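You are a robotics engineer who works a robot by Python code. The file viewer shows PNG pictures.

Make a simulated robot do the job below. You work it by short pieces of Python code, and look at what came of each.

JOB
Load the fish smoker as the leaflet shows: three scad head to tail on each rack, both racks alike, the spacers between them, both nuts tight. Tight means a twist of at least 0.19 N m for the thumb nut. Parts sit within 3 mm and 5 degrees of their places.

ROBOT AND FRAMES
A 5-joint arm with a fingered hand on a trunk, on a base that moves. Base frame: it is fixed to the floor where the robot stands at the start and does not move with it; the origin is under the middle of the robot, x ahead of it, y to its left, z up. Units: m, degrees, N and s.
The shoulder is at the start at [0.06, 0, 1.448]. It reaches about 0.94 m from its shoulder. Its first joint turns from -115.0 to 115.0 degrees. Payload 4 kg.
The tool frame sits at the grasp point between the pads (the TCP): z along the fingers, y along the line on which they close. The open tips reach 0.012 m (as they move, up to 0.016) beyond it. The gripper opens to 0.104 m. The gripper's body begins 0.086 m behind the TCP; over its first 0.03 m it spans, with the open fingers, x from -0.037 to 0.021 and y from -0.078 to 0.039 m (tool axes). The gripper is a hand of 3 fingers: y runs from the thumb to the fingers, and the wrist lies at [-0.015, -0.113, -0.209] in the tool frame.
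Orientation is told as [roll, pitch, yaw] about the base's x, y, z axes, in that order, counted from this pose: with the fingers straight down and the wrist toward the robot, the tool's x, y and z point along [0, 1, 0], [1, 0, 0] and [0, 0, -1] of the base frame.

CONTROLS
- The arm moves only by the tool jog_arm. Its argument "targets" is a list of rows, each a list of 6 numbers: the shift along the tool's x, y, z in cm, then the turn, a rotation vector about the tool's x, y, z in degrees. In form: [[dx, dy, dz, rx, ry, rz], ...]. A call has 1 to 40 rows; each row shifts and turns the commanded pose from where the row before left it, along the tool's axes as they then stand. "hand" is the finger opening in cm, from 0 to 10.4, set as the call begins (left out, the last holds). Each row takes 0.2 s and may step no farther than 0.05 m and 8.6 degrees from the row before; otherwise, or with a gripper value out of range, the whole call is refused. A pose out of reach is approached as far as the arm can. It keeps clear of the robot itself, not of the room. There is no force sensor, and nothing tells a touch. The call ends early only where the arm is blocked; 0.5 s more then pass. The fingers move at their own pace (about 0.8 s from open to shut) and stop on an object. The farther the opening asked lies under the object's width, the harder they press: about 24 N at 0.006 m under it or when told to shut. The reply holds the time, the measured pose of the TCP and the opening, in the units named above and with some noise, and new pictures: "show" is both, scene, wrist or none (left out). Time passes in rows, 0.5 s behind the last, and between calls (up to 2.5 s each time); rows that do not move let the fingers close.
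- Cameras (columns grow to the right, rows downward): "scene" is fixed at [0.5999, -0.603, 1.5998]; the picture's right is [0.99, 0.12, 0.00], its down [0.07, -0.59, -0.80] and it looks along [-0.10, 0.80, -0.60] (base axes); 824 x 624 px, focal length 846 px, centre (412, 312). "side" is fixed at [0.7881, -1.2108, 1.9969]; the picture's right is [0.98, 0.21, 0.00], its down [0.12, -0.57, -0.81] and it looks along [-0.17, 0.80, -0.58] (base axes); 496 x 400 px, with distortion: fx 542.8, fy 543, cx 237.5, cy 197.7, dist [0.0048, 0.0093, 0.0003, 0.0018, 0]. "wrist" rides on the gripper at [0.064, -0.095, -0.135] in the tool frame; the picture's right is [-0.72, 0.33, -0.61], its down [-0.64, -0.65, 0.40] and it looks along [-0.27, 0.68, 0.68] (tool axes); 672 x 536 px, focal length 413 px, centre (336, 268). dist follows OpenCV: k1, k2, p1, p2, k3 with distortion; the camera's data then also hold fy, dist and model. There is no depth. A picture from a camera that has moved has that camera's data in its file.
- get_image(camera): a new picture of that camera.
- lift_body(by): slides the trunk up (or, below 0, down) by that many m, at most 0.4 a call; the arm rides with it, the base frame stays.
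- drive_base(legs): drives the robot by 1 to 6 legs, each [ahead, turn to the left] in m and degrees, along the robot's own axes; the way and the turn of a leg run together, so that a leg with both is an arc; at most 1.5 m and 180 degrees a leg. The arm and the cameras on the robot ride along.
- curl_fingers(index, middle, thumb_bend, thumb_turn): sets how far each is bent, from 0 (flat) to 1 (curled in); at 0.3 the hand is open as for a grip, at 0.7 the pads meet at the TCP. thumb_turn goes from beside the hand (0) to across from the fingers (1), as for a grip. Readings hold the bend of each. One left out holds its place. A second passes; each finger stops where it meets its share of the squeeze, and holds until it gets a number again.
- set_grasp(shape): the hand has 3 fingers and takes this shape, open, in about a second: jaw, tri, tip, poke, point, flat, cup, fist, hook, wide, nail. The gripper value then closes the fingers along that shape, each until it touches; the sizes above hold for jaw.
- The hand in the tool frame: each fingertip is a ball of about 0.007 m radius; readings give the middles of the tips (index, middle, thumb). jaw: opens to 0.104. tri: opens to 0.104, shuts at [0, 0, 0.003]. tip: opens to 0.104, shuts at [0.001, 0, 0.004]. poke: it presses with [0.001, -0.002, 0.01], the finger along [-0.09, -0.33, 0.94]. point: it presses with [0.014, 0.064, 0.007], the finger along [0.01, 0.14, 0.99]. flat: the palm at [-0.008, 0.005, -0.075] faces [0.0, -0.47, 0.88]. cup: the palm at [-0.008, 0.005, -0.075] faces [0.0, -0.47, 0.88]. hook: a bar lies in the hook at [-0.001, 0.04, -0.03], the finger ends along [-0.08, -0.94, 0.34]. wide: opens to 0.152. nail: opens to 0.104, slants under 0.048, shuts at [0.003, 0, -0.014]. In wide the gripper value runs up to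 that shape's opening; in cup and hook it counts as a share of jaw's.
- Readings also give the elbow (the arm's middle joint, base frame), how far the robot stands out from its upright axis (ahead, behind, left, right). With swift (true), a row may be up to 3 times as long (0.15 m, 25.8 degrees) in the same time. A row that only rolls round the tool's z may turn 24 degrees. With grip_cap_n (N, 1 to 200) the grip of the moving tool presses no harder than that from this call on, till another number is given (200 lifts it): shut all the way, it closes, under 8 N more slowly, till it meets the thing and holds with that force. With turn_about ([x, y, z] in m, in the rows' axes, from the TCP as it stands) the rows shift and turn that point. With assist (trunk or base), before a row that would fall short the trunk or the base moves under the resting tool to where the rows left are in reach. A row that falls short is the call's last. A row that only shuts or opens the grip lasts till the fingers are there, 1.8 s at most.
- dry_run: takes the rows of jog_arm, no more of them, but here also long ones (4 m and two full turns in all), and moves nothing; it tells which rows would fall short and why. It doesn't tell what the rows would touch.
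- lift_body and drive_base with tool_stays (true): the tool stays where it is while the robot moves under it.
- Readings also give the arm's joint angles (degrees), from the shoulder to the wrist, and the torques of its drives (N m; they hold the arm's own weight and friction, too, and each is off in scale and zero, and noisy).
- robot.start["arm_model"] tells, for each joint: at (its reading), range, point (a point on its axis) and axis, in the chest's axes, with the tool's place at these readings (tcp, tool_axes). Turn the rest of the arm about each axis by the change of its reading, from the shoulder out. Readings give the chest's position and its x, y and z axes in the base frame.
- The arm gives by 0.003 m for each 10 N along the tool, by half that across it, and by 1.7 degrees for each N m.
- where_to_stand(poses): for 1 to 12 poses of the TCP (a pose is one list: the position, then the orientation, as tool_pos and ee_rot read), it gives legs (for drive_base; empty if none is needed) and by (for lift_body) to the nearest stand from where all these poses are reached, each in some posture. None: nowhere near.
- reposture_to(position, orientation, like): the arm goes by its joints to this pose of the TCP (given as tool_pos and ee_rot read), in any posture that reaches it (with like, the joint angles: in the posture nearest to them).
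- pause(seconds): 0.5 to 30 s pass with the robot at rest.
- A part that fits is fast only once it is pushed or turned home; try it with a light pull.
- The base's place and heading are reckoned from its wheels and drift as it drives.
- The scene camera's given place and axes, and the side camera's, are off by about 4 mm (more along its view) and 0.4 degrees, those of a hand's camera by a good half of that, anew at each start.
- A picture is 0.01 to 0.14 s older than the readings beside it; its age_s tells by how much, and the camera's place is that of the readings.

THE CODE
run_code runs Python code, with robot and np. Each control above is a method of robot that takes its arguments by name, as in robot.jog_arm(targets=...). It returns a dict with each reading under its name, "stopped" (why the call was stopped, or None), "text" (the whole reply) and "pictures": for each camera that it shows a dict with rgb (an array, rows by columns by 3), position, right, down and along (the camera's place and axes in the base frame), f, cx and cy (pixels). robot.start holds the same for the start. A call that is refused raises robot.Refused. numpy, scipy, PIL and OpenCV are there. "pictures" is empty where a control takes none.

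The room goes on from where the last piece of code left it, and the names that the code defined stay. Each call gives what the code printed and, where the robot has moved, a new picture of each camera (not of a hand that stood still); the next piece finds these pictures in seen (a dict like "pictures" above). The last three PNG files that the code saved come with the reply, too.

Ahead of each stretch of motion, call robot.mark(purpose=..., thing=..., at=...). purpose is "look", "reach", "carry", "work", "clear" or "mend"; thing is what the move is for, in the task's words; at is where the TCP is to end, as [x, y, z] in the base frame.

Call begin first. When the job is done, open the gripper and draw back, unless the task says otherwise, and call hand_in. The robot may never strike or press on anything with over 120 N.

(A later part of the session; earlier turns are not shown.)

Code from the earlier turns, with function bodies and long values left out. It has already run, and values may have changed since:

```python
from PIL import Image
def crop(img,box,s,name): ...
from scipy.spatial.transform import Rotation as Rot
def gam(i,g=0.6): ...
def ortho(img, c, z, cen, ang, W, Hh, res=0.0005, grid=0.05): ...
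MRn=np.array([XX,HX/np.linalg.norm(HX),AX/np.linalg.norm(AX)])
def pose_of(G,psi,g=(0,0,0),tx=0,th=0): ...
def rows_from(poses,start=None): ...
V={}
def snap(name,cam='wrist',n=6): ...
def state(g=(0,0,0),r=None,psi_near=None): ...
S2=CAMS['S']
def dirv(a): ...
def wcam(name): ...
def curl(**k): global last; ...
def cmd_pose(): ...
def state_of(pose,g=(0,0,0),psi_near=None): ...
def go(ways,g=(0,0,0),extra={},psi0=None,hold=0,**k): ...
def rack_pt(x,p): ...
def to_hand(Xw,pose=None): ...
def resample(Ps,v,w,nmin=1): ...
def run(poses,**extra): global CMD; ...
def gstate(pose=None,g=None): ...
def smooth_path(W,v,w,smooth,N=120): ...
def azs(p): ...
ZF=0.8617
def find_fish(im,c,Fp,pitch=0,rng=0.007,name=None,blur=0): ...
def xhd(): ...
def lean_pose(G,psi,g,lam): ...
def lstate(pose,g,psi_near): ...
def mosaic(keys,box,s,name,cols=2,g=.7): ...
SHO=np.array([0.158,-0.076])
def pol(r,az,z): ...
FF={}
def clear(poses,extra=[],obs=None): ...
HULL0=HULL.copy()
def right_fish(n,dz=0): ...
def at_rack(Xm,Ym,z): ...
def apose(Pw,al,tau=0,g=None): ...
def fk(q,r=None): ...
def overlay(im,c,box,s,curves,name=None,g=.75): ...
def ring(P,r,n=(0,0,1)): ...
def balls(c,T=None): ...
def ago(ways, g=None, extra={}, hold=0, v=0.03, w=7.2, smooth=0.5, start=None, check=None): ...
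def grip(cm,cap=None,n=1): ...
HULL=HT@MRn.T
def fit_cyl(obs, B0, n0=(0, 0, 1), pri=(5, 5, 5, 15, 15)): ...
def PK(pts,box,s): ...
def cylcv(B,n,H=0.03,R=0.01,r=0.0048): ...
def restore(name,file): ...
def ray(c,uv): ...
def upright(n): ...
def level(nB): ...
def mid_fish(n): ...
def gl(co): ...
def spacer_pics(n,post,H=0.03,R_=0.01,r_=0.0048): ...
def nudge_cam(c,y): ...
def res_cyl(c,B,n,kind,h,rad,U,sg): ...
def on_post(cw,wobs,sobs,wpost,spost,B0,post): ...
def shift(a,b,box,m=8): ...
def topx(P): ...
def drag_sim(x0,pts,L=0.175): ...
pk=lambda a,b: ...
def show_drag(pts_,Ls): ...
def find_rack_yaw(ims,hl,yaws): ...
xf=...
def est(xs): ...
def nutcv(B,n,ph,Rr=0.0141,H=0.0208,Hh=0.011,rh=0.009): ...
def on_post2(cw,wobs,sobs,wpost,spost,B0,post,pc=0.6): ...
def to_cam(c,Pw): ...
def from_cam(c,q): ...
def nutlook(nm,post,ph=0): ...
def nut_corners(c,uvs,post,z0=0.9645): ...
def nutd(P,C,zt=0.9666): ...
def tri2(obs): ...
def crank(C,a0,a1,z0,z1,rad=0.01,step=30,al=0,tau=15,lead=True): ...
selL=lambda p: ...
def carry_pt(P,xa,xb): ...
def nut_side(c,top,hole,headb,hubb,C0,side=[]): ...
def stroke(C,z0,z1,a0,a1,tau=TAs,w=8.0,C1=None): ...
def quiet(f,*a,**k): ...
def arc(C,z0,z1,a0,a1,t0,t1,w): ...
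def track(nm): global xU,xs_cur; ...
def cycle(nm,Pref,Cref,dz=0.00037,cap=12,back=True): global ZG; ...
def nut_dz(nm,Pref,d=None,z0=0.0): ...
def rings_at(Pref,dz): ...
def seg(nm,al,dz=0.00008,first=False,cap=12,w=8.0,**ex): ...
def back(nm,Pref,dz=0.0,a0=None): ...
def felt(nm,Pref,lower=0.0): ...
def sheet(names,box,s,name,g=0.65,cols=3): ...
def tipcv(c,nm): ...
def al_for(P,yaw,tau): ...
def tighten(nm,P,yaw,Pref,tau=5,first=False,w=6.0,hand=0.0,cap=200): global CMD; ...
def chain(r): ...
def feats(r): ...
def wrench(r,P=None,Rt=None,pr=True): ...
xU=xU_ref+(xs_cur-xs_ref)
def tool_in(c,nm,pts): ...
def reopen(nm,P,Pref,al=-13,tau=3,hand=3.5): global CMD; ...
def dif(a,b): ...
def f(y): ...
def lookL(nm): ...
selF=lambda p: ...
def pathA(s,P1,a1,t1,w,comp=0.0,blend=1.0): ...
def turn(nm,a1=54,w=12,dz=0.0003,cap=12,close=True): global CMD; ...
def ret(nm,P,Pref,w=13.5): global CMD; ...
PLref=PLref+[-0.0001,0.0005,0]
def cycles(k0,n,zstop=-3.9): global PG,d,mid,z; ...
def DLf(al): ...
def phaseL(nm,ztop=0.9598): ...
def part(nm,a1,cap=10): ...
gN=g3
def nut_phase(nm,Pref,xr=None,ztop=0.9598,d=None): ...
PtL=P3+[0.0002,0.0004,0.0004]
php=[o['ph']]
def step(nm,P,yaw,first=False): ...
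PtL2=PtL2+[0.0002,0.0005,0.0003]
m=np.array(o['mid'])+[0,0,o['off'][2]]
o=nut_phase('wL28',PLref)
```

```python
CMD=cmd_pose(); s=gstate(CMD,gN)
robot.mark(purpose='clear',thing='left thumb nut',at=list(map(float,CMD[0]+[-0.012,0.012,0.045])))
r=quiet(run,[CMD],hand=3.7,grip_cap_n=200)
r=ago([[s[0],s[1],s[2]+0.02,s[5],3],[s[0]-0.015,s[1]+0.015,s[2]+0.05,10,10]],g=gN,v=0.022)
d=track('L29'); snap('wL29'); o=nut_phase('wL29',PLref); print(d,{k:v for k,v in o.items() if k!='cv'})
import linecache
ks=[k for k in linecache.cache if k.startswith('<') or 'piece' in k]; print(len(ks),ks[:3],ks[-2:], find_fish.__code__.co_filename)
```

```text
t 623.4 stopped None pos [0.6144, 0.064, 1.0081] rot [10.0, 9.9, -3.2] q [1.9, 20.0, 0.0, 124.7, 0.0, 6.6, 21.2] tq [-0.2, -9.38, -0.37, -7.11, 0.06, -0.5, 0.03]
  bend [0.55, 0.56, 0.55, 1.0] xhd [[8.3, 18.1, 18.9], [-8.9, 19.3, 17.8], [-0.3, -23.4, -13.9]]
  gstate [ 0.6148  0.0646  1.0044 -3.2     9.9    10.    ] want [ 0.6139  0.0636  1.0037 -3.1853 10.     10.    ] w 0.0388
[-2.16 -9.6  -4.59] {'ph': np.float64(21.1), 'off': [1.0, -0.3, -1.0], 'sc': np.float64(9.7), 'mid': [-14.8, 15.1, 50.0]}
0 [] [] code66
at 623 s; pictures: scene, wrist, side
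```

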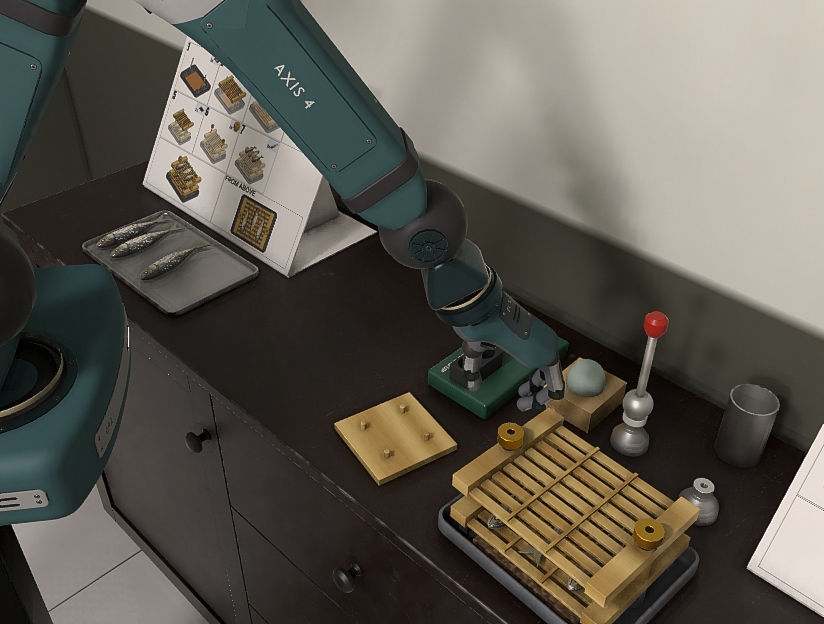

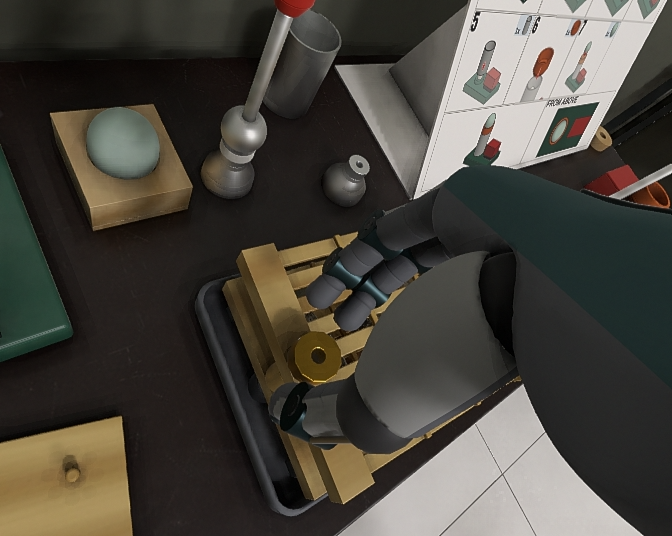

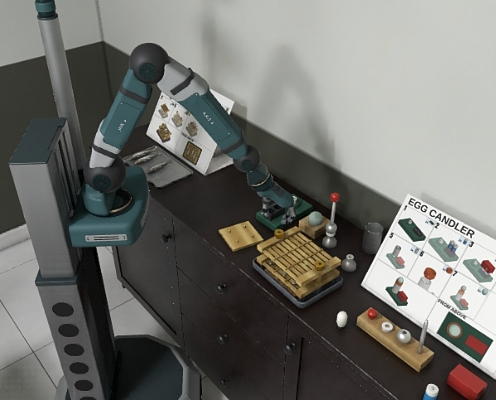

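```python
for k in ['w27','w28','w29','w30','w31','w32','w33','w41','w42','w43','w44','w45','w46','w47','w48','w49','w50','w51','w52','w53']:
    if k in V: v=V[k]; print(k,v[3]['time_s'],v[3]['bend'],(1000*np.array(v[3]['fingertips'])@MRn.T).round(0)[[0,2]].tolist(),lstate(v[2],(0,0,0),60).round(4))
mosaic(['w28','w30','w41','w43','w48','w50'],(100,100,480,520),1.25,'a.png',3)
ims,_=snap('s110','scene',10); crop(gam(ims,0.7),(75,200,265,320),7,'b.png')
o,fo=ortho(ims,S2,ZF,(0.045,0.50),-38,0.28,0.22,res=0.00022); Image.fromarray(gam(o,.7)).save('c.png')
```

```text
w27 88.5 [0.73, 1.0, 0.74, 0.65] [[4.0, 1.0, 1.0], [53.0, -1.0, -11.0]] [ 0.1758  0.3976  0.8929 51.5602  0.1268]
w28 91.0 [0.75, 1.0, 0.75, 0.67] [[6.0, -2.0, -4.0], [51.0, -5.0, -11.0]] [ 0.1743  0.3964  0.8613 51.5602  0.1269]
w29 94.0 [0.75, 1.0, 0.7, 0.79] [[5.0, -1.0, -5.0], [34.0, -20.0, -11.0]] [ 0.1719  0.3961  0.8593 51.9001  0.0836]
w30 95.0 [0.75, 1.0, 0.7, 0.8] [[5.0, -0.0, -4.0], [33.0, -19.0, -11.0]] [ 0.1743  0.3954  0.8727 51.9602 -0.0416]
w31 100.8 [0.74, 1.0, 0.7, 0.8] [[5.0, -0.0, -4.0], [33.0, -19.0, -11.0]] [ 0.6737  0.008   0.9022 30.2999  0.186 ]
w32 102.2 [0.75, 1.0, 0.7, 0.8] [[5.0, 0.0, -5.0], [33.0, -20.0, -11.0]] [ 0.673   0.0117  0.8909 29.3601 -0.2158]
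w33 103.3 [0.76, 1.0, 0.36, 0.76] [[5.0, -2.0, -8.0], [38.0, -26.0, -18.0]] [ 0.6732  0.0101  0.8911 29.1999 -0.1884]
w41 122.4 [0.74, 1.0, 0.74, 0.68] [[5.0, 1.0, -3.0], [50.0, -2.0, -11.0]] [ 0.1452  0.4106  0.8595 61.3602  0.0358]
w42 124.2 [0.73, 1.0, 0.7, 0.79] [[5.0, 1.0, -1.0], [36.0, -13.0, -10.0]] [ 0.1449  0.4102  0.8607 61.3    -0.0005]
w43 125.1 [0.73, 1.0, 0.7, 0.79] [[5.0, 0.0, 2.0], [35.0, -11.0, -8.0]] [ 0.1483  0.409   0.8793 57.6    -0.0005]
w44 132.5 [0.73, 1.0, 0.7, 0.79] [[5.0, 0.0, 2.0], [35.0, -11.0, -8.0]] [  0.6942   0.0315   0.9054 207.3169   9.1097]
w45 133.5 [0.73, 1.0, 0.7, 0.79] [[4.0, 0.0, -0.0], [35.0, -11.0, -8.0]] [  0.6934   0.0326   0.8979 210.5324   8.9146]
w46 134.5 [0.73, 1.0, 0.54, 0.73] [[5.0, 0.0, -1.0], [43.0, -18.0, -18.0]] [  0.6938   0.0316   0.896  210.5908   8.9403]
w47 143.5 [0.73, 1.0, 0.71, 0.71] [[5.0, 0.0, -1.0], [43.0, -6.0, -8.0]] [  0.0322   0.48     0.8958 232.9798   0.1883]
w48 145.0 [0.74, 1.0, 0.72, 0.73] [[5.0, 0.0, -1.0], [44.0, -3.0, -9.0]] [  0.0226   0.4738   0.8596 232.9798   0.1886]
w49 146.2 [0.73, 1.0, 0.72, 0.78] [[5.0, 1.0, -1.0], [38.0, -5.0, -6.0]] [  0.0217   0.4741   0.8607 232.9798   0.1886]
w50 147.0 [0.72, 1.0, 0.71, 0.78] [[5.0, 2.0, 2.0], [36.0, -2.0, -6.0]] [  0.0223   0.4733   0.8815 230.9798   0.1888]
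w51 154.9 [0.72, 1.0, 0.71, 0.78] [[5.0, 2.0, 2.0], [36.0, -2.0, -6.0]] [  0.7107  -0.0377   0.9083 224.4037   2.1078]
w52 155.7 [0.72, 1.0, 0.71, 0.78] [[5.0, 2.0, 2.0], [36.0, -2.0, -6.0]] [  0.7062  -0.0397   0.8951 225.8652   2.0873]
w53 157.0 [0.72, 1.0, 0.66, 0.75] [[5.0, 2.0, 3.0], [40.0, -11.0, -10.0]] [  0.706   -0.0397   0.8954 225.6052   2.0324]
at 623 s; pictures: a.png, b.png, c.png
```

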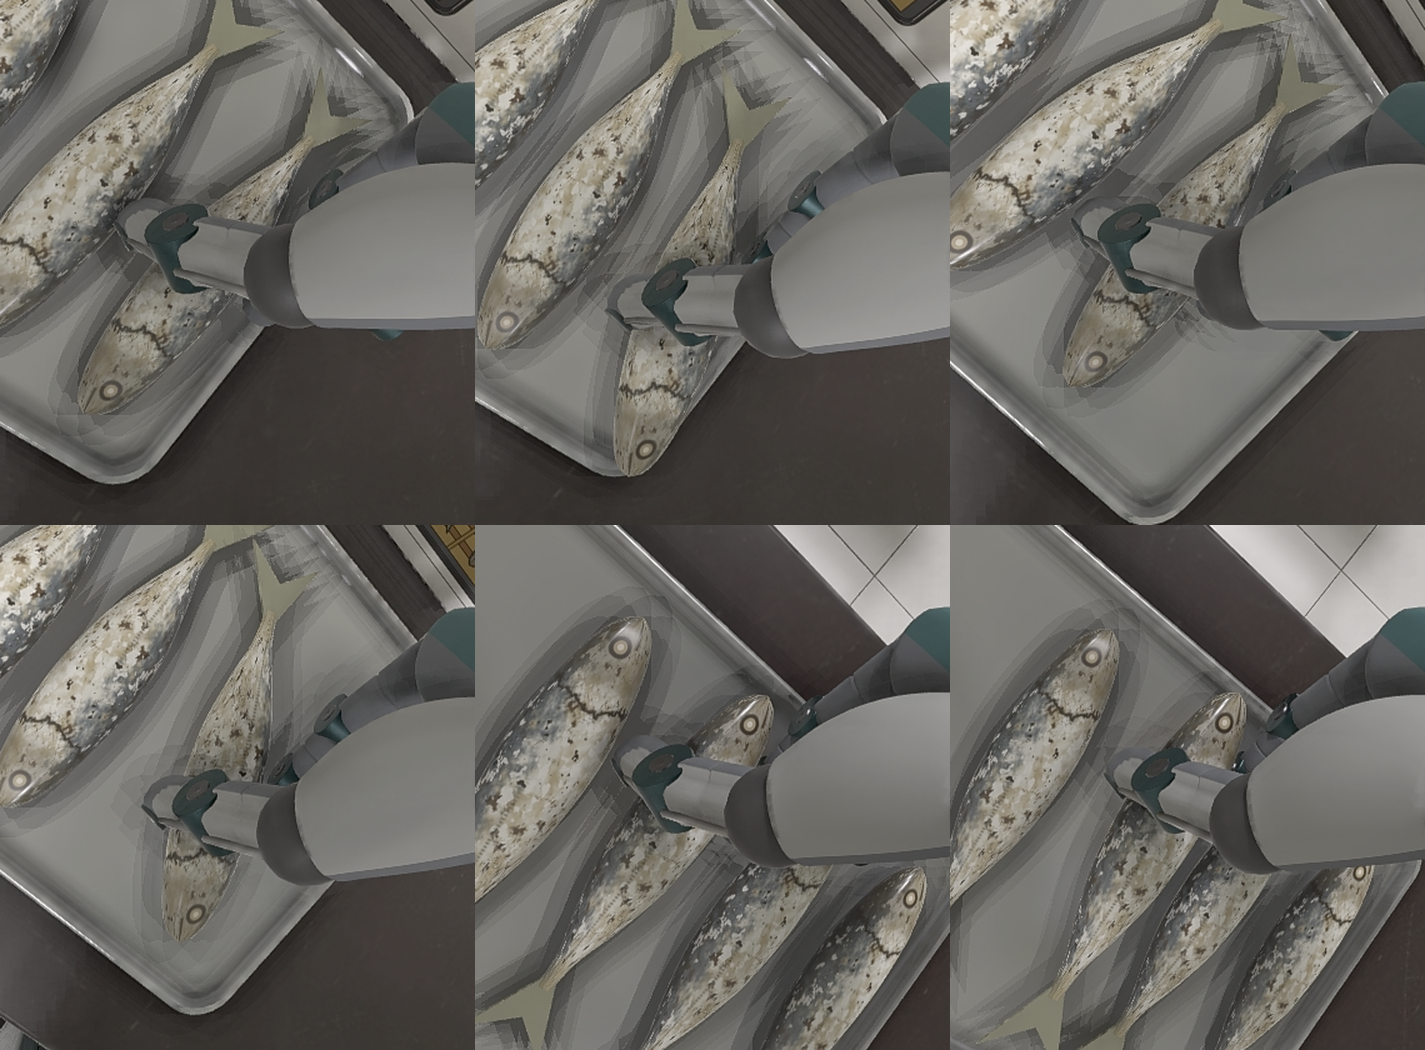

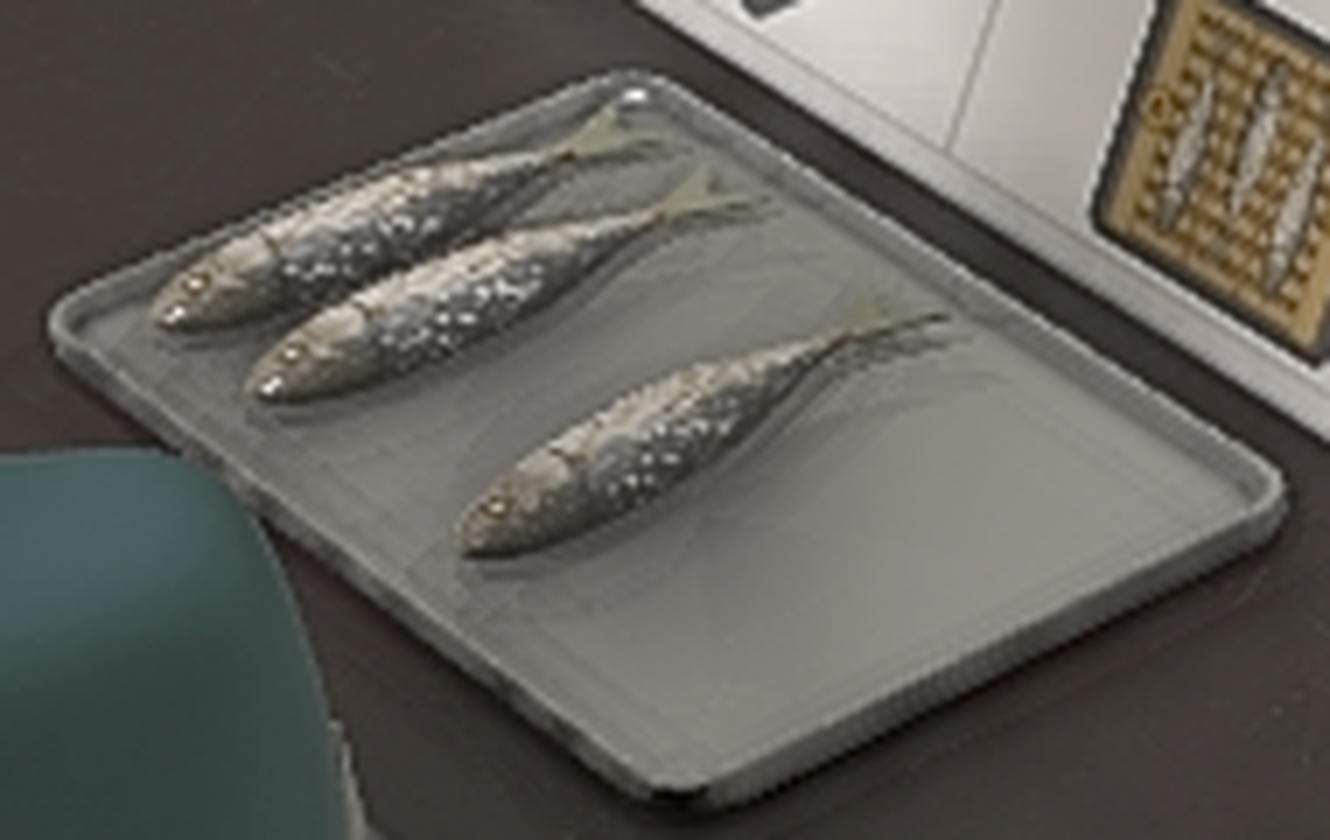

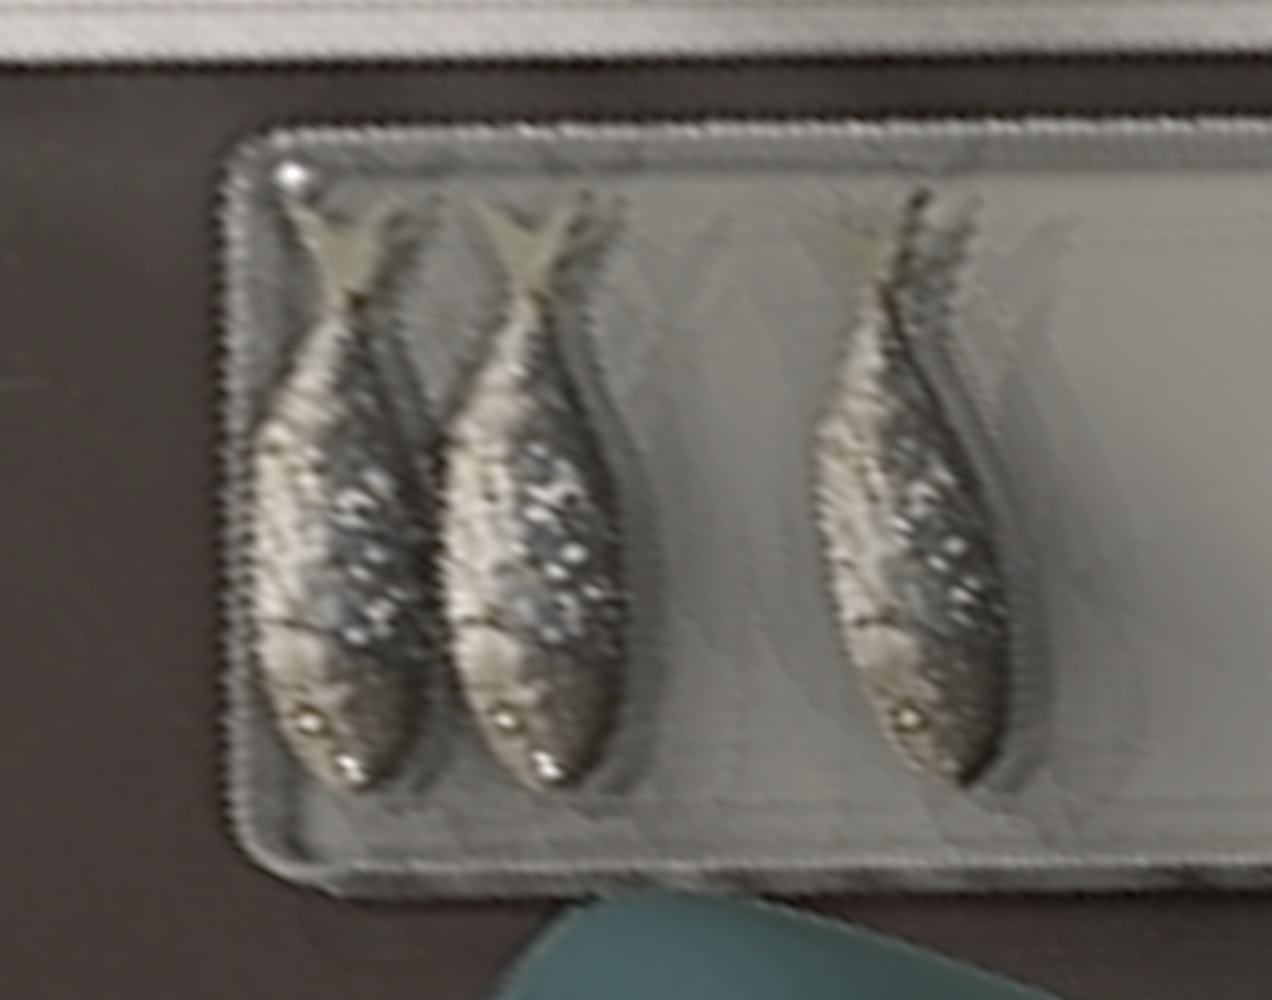

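```python
import linecache
ims,_=snap('s111','scene',6)
Image.fromarray(np.uint8(gam(ims,.8))).resize((1648,1248),Image.LANCZOS).save('a.png')
print(FF)
```

```text
{3: (array([0.0932, 0.464 , 0.8617]), np.float64(59.57335264491102)), 4: (array([0.0614, 0.4773, 0.8617]), np.float64(55.945805380450224)), 5: (array([0.0295, 0.5134, 0.8617]), np.float64(50.96990918783565)), 6: (array([-0.0038,  0.539 ,  0.8617]), np.float64(50.72193279784962))}
at 623 s; pictures: a.png
```

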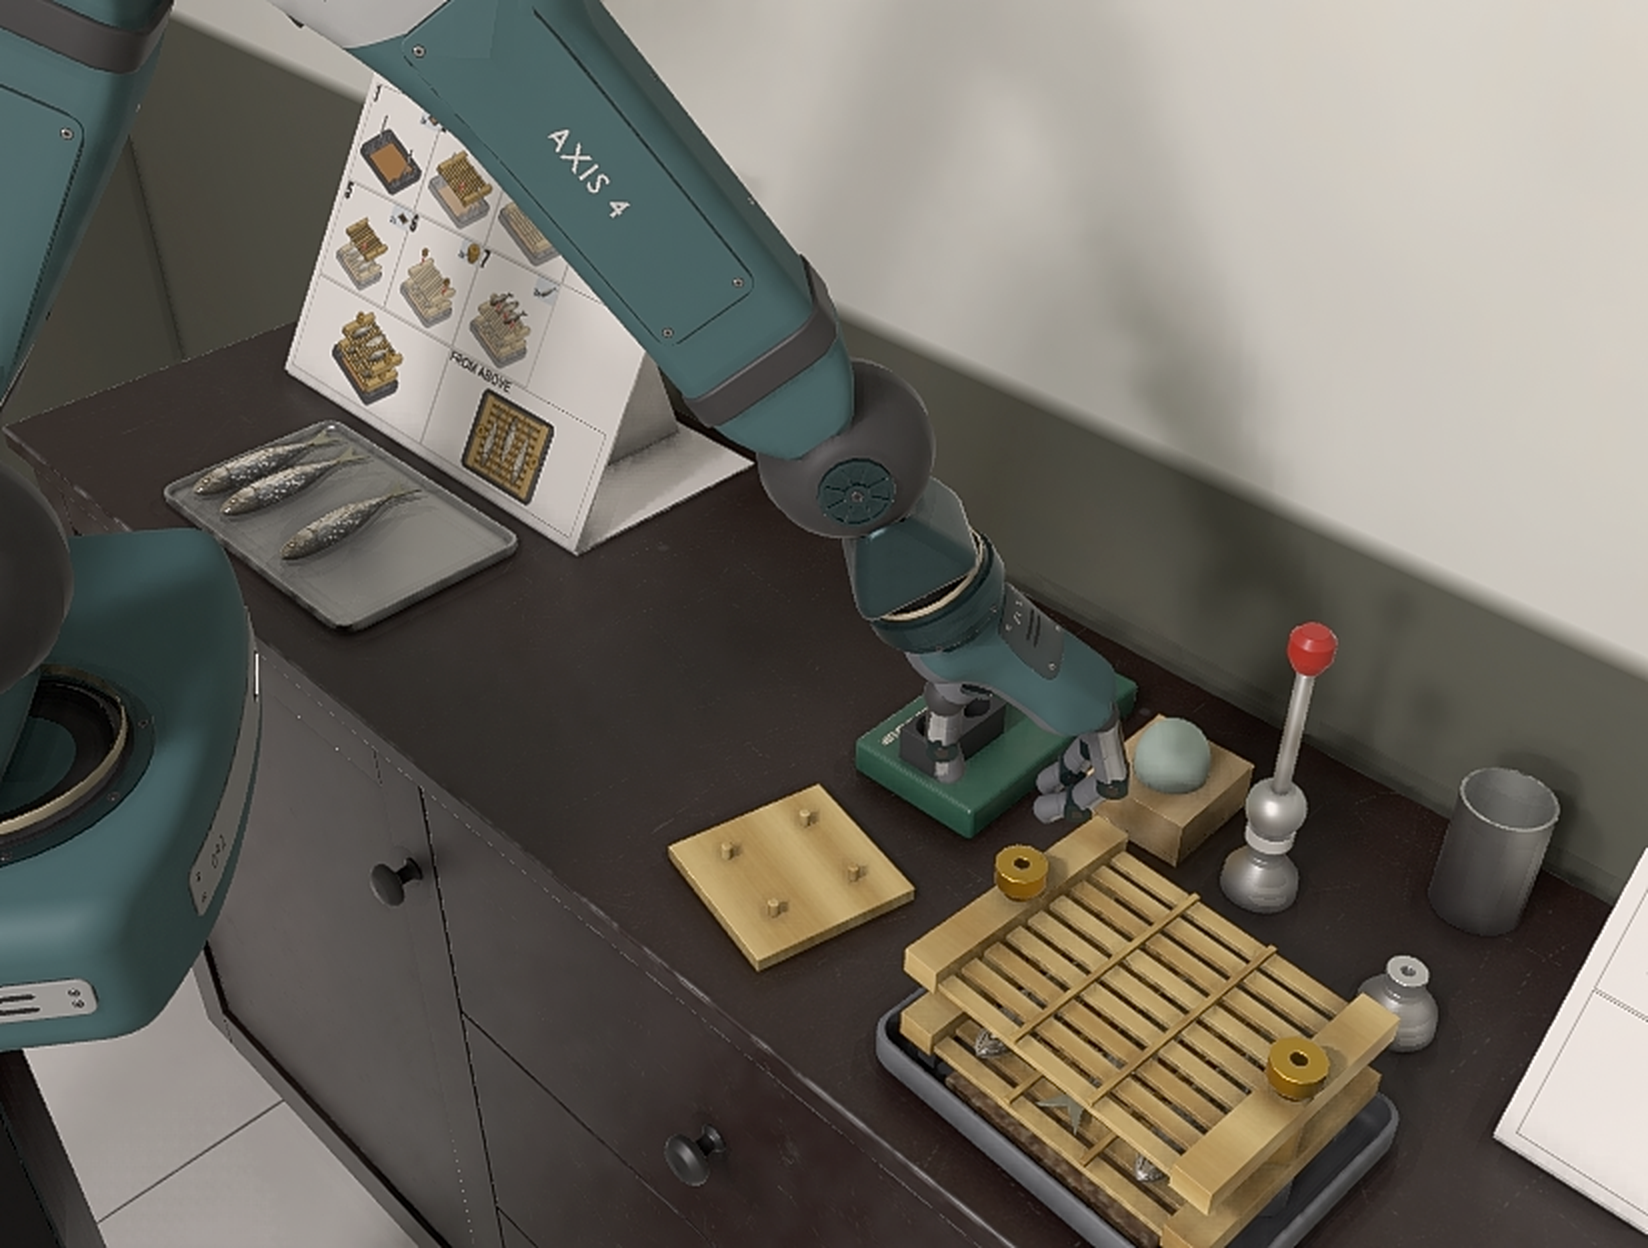

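```python
print(track('111t'),xU.round(4))
uX=dirv(xU[3]); uY=dirv(xU[3]+90)
ims=V['s111'][0]
for k in (3,5,6): FF[k]=find_fish(ims,S2,FF[k],blur=2.5,rng=0.004)
HULLtip=HULL.copy(); HULL=HULL0.copy()
NUT=[rack_pt(xU,(sx*87.5,0,0)) for sx in(-1,1)]; print(NUT)
POSTS=np.array([n+0.014*dirv(a)+[0,0,z] for n in NUT for a in range(0,360,20) for z in (0.008,0.014,0.020)])
gFish=np.array([0.0290,0.0180,-0.0022])
F5=FF[5]; psi5=F5[1]-2
s=lstate(CMD,(0,0,0),10); print(s.round(4))
P5=pose_of(F5[0],psi5,gFish)[0]; print(P5.round(4),azs(P5),np.linalg.norm(P5[:2]-SHO),azs(s[:3]),np.linalg.norm(s[:2]-SHO))
p,R=lean_pose(s[:3],s[3],(0,0,0),s[4]); print(np.degrees(np.linalg.norm(Rot.from_matrix(R.T@CMD[1]).as_rotvec())))
ways=[pol(0.50,40,1.005)+[s[3]+(psi5-s[3])*0.3,s[4]*0.6],pol(0.54,78,0.965)+[s[3]+(psi5-s[3])*0.75,s[4]*0.15],pol(0.585,97,0.925)+[psi5-1,0],[P5[0],P5[1],P5[2]+0.035,psi5,0]]
D=smooth_path([s]+ways,0.04,7.2,0.8,N=200); poses=resample([lean_pose(a[:3],a[3],(0,0,0),a[4]) for a in D],0.04,7.2,1); print(len(poses),clear(poses))
print(robot.dry_run(targets=rows_from(poses,CMD))['text'][:300])
o,g_=ortho(ims,S2,0.860,np.array([0.04,0.51]),-38,0.26,0.20,res=0.00022); Image.fromarray(gam(o,.7)).save('a.png')
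```

```text
[-2.16 -9.59 -4.6 ] [  0.6968  -0.0077   0.94   -40.969    0.0156   0.0934]
fish [0.093  0.4641 0.8617] 59.65 scores 0.7 0.79 len 105.2 of 105.9
fish [0.0291 0.5139 0.8617] 52.21 scores 0.64 0.71 len 104.2 of 105.9
fish [-0.0039  0.5389  0.8617] 50.78 scores 0.64 0.67 len 104.2 of 105.9
[array([0.6307, 0.0497, 0.94  ]), array([ 0.7628, -0.065 ,  0.94  ])]
[  0.6135   0.063    1.0074  -7.2949 -28.4716]
[0.0399 0.4815 0.8595] 102.23357167897501 0.5698852851686409 16.964428125757625 0.47619304994151784
4.8803055186764806e-15
21 {'leaf': (np.float64(34.5), 13), 'rod': (np.float64(125.0), 1), 'posts': (np.float64(55.0), 0)}
every row is in reach
fingertips at the last pose, as now bent (base frame): [[0.045, 0.503, 0.876], [0.059, 0.492, 0.877], [0.025, 0.465, 0.909]]
at 623 s; pictures: scene, wrist, side, a.png
```

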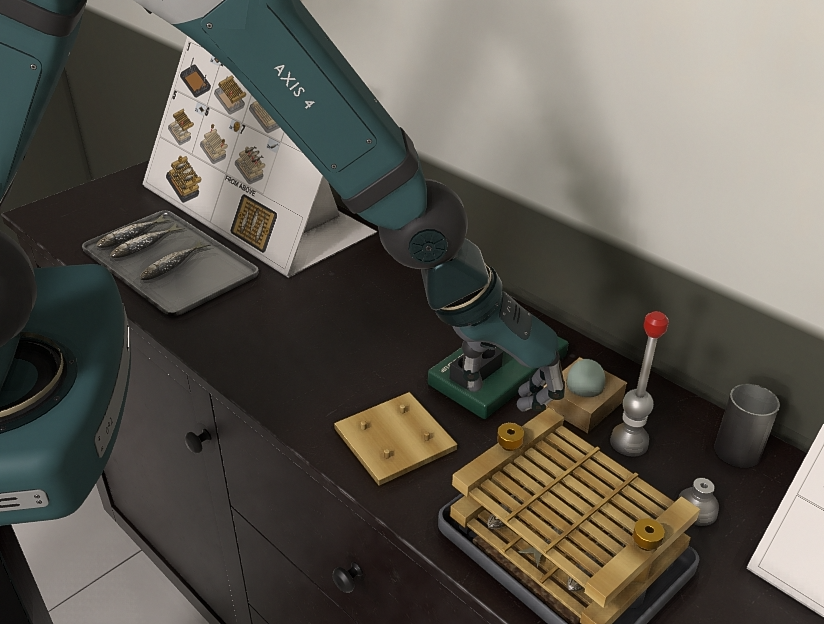

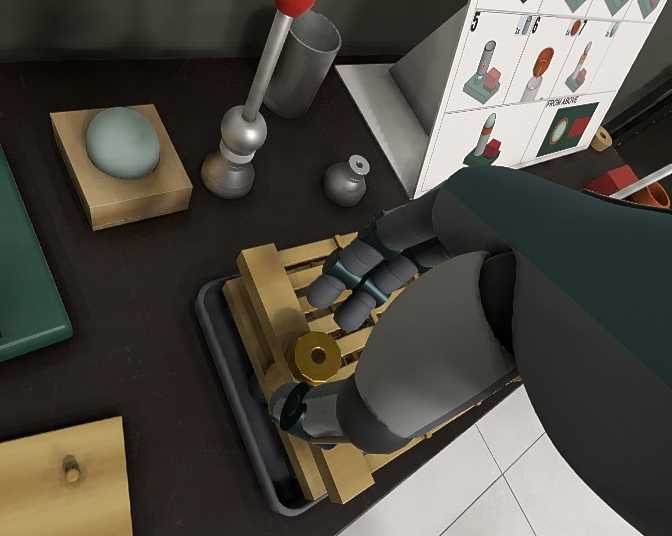

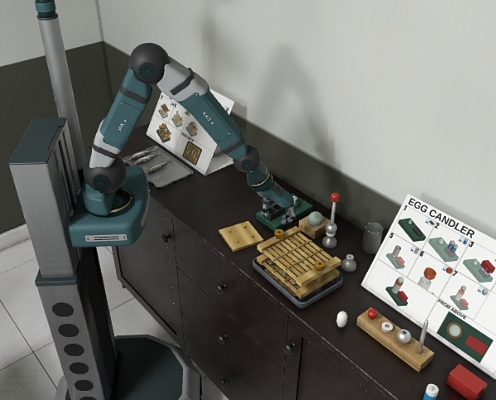

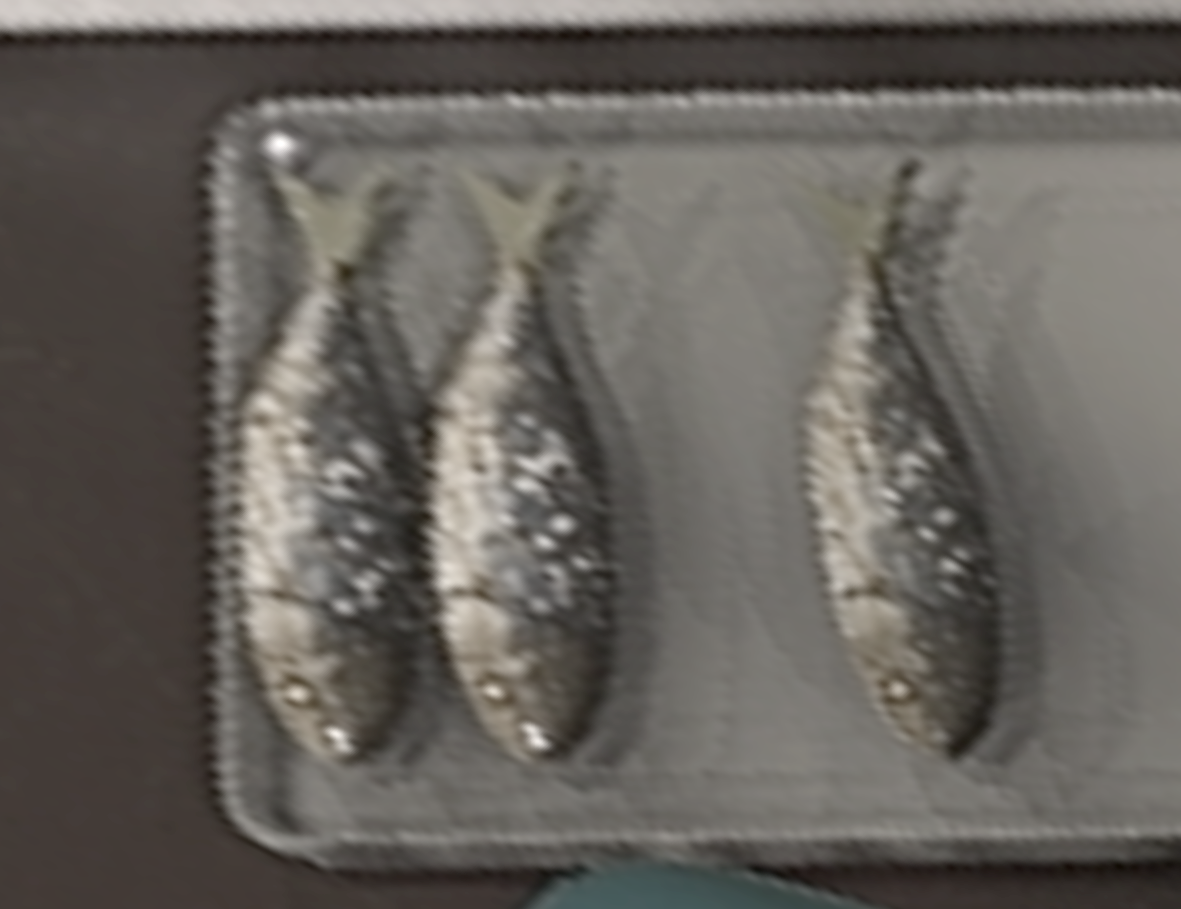

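```python
robot.mark(purpose='reach',thing='scad 4 for the left lane of the upper rack',at=[float(v) for v in P5])
curl(index=0.745,middle=1.0,thumb_bend=0.70,thumb_turn=0.60)
run(poses,grip_cap_n=200)
print((xhd()*1000).round(1))
im,c=snap('w112'); c=wcam('w112'); snap('s112','scene')
F5w=find_fish(im,c,F5,rng=0.007,name='b.png'); print((to_hand(F5w[0])*1000).round(1),F5w[1]-state(psi_near=50)[3],((F5w[0]-F5[0])*1000).round(1))
F6w=find_fish(im,c,FF[6],rng=0.007); print((to_hand(F6w[0])*1000).round(1))
```

```text
curl {'index': 0.745, 'middle': 1.0, 'thumb_bend': 0.7, 'thumb_turn': 0.6} 
 624.7 [0.74, 0.82, 0.7, 0.83] [[5.0, -0.1, -3.1], [-9.9, 1.1, -23.9], [27.1, -10.2, -4.6]] 0.0101 None
t 629.4 stopped None pos [0.0427, 0.4818, 0.8968] rot [0.0, 37.0, 50.3] q [-82.5, 55.5, 0.0, 78.8, 0.0, 45.8, 48.0] tq [0.13, -16.4, -0.59, -6.95, 0.08, -0.16, 0.03]
  bend [0.74, 1.0, 0.75, 0.69] xhd [[5.0, -0.1, -3.1], [-9.5, 28.3, -50.0], [47.8, -4.2, -10.8]]
  off 3.7 0.09 cmd moved by [ 0.4  1.5 -0.1]
[[  5.   -0.1  -3.1]
 [ -9.5  28.3 -50. ]
 [ 47.8  -4.2 -10.8]]
fish [0.0294 0.5142 0.8617] 53.57 scores 0.39 0.87 len 104.5 of 105.9
[31.  16.4 35.1] 3.2670822793810146 [0.3 0.3 0. ]
fish [-0.0033  0.5391  0.8617] 52.58 scores 0.72 0.9 len 105.0 of 105.9
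[72.  14.7 35.1]
at 629 s; pictures: scene, wrist, side, b.png
```

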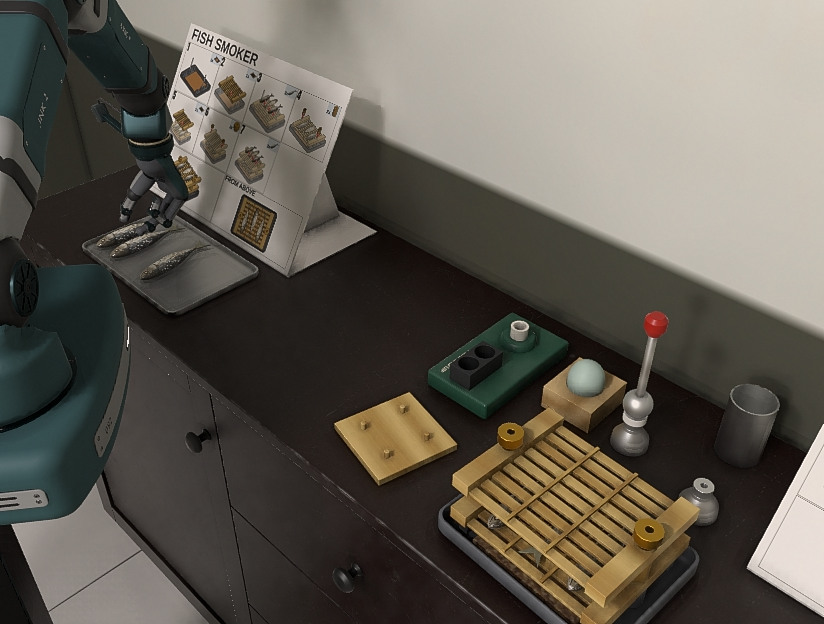

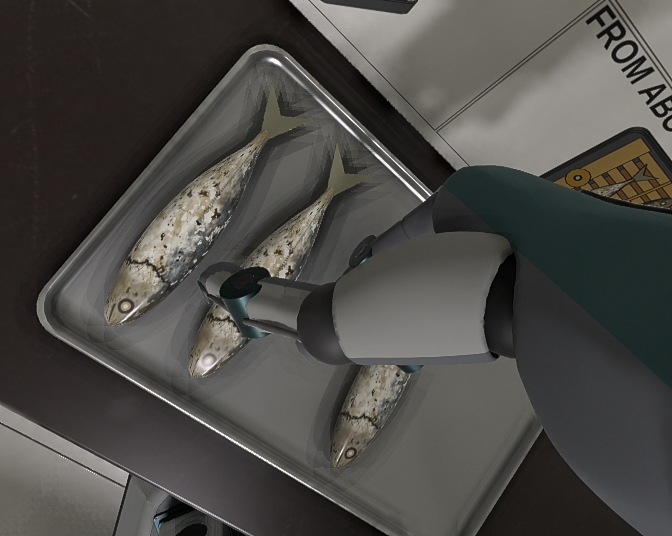

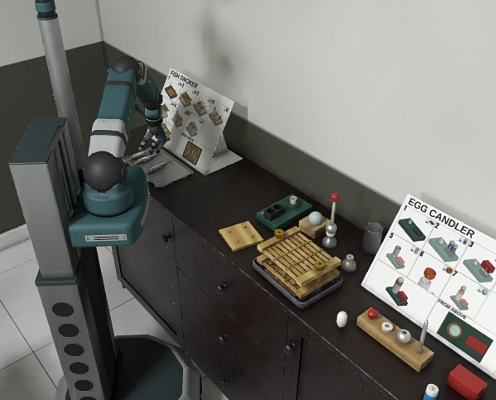

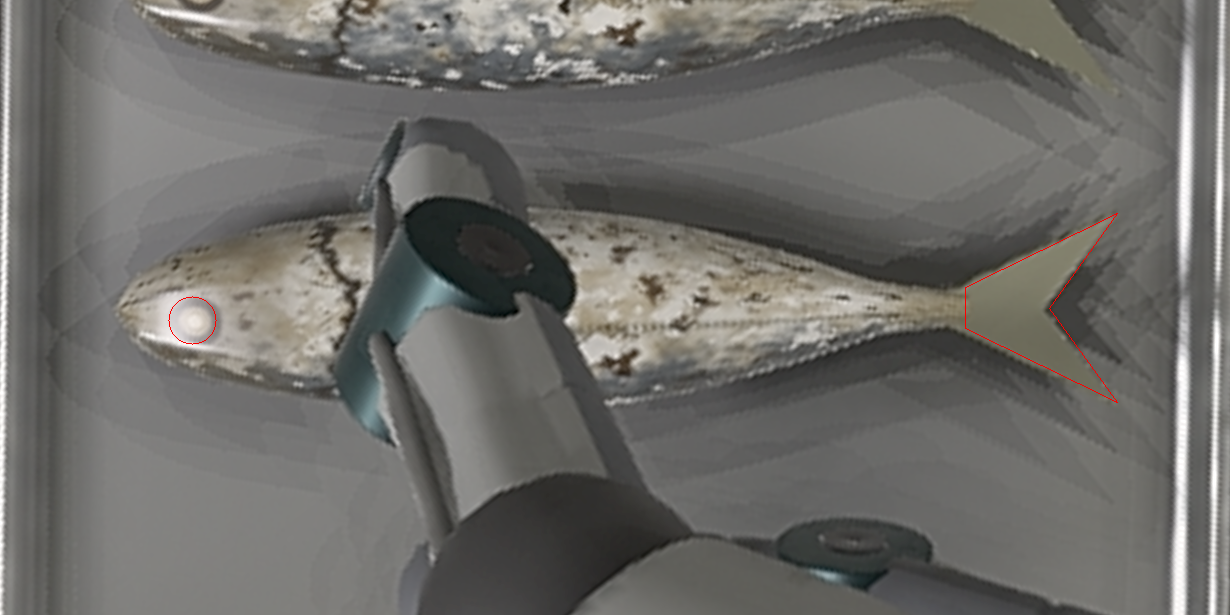

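```python
for k in ('w27','w28','w29','w30','w31','w32','w33','w34','w35','w36','w40','w41','w42','w43','w45','w46','w47','w48','w49','w50','w52','w53','w112'):
    v=V[k]; print(k, v[3]['time_s'], v[3].get('bend'), (1000*np.array(v[3]['fingertips'])@MRn.T).round(1)[[0,2]].tolist(), v[2][0].round(4), round(state_of(v[2],psi_near=50)[3],1))
print(to_hand(xf[:3],V['w31'][2])*1000, xf)
r=robot.get_image(camera='wrist'); print(r['text'][:800])
```

```text
w27 88.5 [0.73, 1.0, 0.74, 0.65] [[4.5, 0.8, 1.1], [53.1, -1.2, -10.5]] [0.1758 0.3976 0.8929] 51.6
w28 91.0 [0.75, 1.0, 0.75, 0.67] [[5.7, -2.3, -4.2], [51.4, -4.8, -10.6]] [0.1743 0.3964 0.8613] 51.6
w29 94.0 [0.75, 1.0, 0.7, 0.79] [[5.1, -1.2, -5.4], [33.7, -19.5, -10.8]] [0.1719 0.3961 0.8593] 51.9
w30 95.0 [0.75, 1.0, 0.7, 0.8] [[5.1, -0.3, -4.1], [33.1, -18.7, -10.6]] [0.1743 0.3954 0.8727] 52.0
w31 100.8 [0.74, 1.0, 0.7, 0.8] [[5.1, -0.3, -4.1], [33.1, -18.7, -10.6]] [0.6737 0.008  0.9022] 30.3
w32 102.2 [0.75, 1.0, 0.7, 0.8] [[5.0, 0.4, -5.5], [32.7, -19.8, -10.6]] [0.673  0.0117 0.8909] 29.4
w33 103.3 [0.76, 1.0, 0.36, 0.76] [[4.7, -1.9, -7.7], [38.3, -26.0, -18.1]] [0.6732 0.0101 0.8911] 29.2
w34 110.7 [0.74, 1.0, 0.74, 0.68] [[5.4, -0.8, -2.2], [50.1, -2.9, -10.2]] [0.1403 0.4101 0.8937] 59.9
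w35 112.2 [0.74, 1.0, 0.73, 0.68] [[5.4, -0.8, -2.2], [49.7, -4.3, -11.0]] [0.1412 0.4096 0.8604] 60.5
w36 114.4 [0.74, 1.0, 0.73, 0.76] [[5.4, -0.8, -2.2], [39.6, -5.0, -6.2]] [0.1414 0.4095 0.8598] 60.3
w40 121.3 [0.74, 1.0, 0.73, 0.68] [[5.1, 0.8, -2.7], [50.2, -1.7, -10.7]] [0.1448 0.411  0.8762] 61.4
w41 122.4 [0.74, 1.0, 0.74, 0.68] [[5.1, 0.8, -2.7], [50.2, -1.7, -10.7]] [0.1452 0.4106 0.8595] 61.4
w42 124.2 [0.73, 1.0, 0.7, 0.79] [[5.2, 1.0, -1.3], [36.4, -12.8, -9.8]] [0.1449 0.4102 0.8607] 61.3
w43 125.1 [0.73, 1.0, 0.7, 0.79] [[5.0, 0.5, 1.5], [35.1, -11.4, -8.2]] [0.1483 0.409  0.8793] 57.6
w45 133.5 [0.73, 1.0, 0.7, 0.79] [[4.1, 0.3, -0.3], [35.1, -11.4, -8.2]] [0.6934 0.0326 0.8979] 210.5
w46 134.5 [0.73, 1.0, 0.54, 0.73] [[4.7, 0.1, -1.2], [42.6, -17.7, -17.6]] [0.6938 0.0316 0.896 ] 210.6
w47 143.5 [0.73, 1.0, 0.71, 0.71] [[4.7, 0.1, -1.2], [42.8, -6.0, -8.3]] [0.0322 0.48   0.8958] -127.0
w48 145.0 [0.74, 1.0, 0.72, 0.73] [[4.7, 0.1, -1.2], [44.5, -2.6, -8.6]] [0.0226 0.4738 0.8596] -127.0
w49 146.2 [0.73, 1.0, 0.72, 0.78] [[5.2, 1.2, -0.6], [37.7, -4.8, -6.4]] [0.0217 0.4741 0.8607] -127.0
w50 147.0 [0.72, 1.0, 0.71, 0.78] [[4.7, 2.2, 1.5], [36.5, -2.1, -5.6]] [0.0223 0.4733 0.8815] -129.0
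w52 155.7 [0.72, 1.0, 0.71, 0.78] [[4.7, 2.2, 1.5], [36.5, -2.1, -5.6]] [ 0.7062 -0.0397  0.8951] 225.9
w53 157.0 [0.72, 1.0, 0.66, 0.75] [[5.0, 1.9, 2.7], [40.0, -10.9, -10.5]] [ 0.706  -0.0397  0.8954] 225.6
w112 629.4 [0.74, 1.0, 0.75, 0.69] [[5.0, -0.1, -3.1], [47.8, -4.2, -10.8]] [0.0427 0.4818 0.8968] 50.3
[-22.4683  16.6612   7.2674] [  0.6994  -0.003    0.8949 -37.2265  -0.2727   0.1578]
taken
at 629 s; pictures: none, as the robot has not moved
```

```python
gFish=np.array([0.0283,0.0170,-0.0022])
psi5=F5w[1]-3
s=state_of(CMD,gFish,psi5); m=state(gFish,psi_near=psi5); t=s[:4].copy(); t[:2]+=F5w[0][:2]-m[:2]; t[2]=ZF; t[3]+=psi5-m[3]
go([[t[0],t[1],ZF+0.02,t[3]],t],g=gFish,v=0.010,extra=dict(grip_cap_n=10))
im,c=snap('w113'); c=wcam('w113'); Fq=find_fish(im,c,F5w,rng=0.005,name='a.png'); e=to_hand(Fq[0])-gFish; print('in hand',(to_hand(Fq[0])*1000).round(1),'moved',((Fq[0]-F5w[0])*1000).round(1))
if np.abs(e[:2]).max()<0.004:
    curl(thumb_bend=0.72,thumb_turn=0.77)
    im,c=snap('w114'); c=wcam('w114')
```

```text
t 630.7 stopped None pos [0.0378, 0.4824, 0.8598] rot [0.0, 37.0, 50.6] q [-82.8, 60.0, 0.0, 76.6, 0.0, 43.5, 47.9] tq [0.17, -16.75, -0.35, -6.93, -0.01, -0.13, -0.01]
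  bend [0.74, 1.0, 0.75, 0.67] xhd [[5.0, -0.1, -3.1], [-9.5, 28.3, -50.0], [51.1, -6.2, -12.2]]
  state [ 0.0267  0.5135  0.862  50.6    -0.0005  0.    ] want [ 0.027   0.5154  0.8617 50.4578  0.      0.    ]
fish [0.0277 0.5168 0.8617] 52.13 scores 0.23 0.86 len 102.6 of 105.9
in hand [29.7 20.2 -1.9] moved [-1.7  2.6  0. ]
curl {'thumb_bend': 0.72, 'thumb_turn': 0.77} 
 632.1 [0.73, 1.0, 0.7, 0.8] [[5.8, -0.1, -1.1], [-9.5, 28.3, -50.0], [33.9, -16.0, -9.4]] 0.0187 None
at 632 s; pictures: scene, wrist, side, a.png
```

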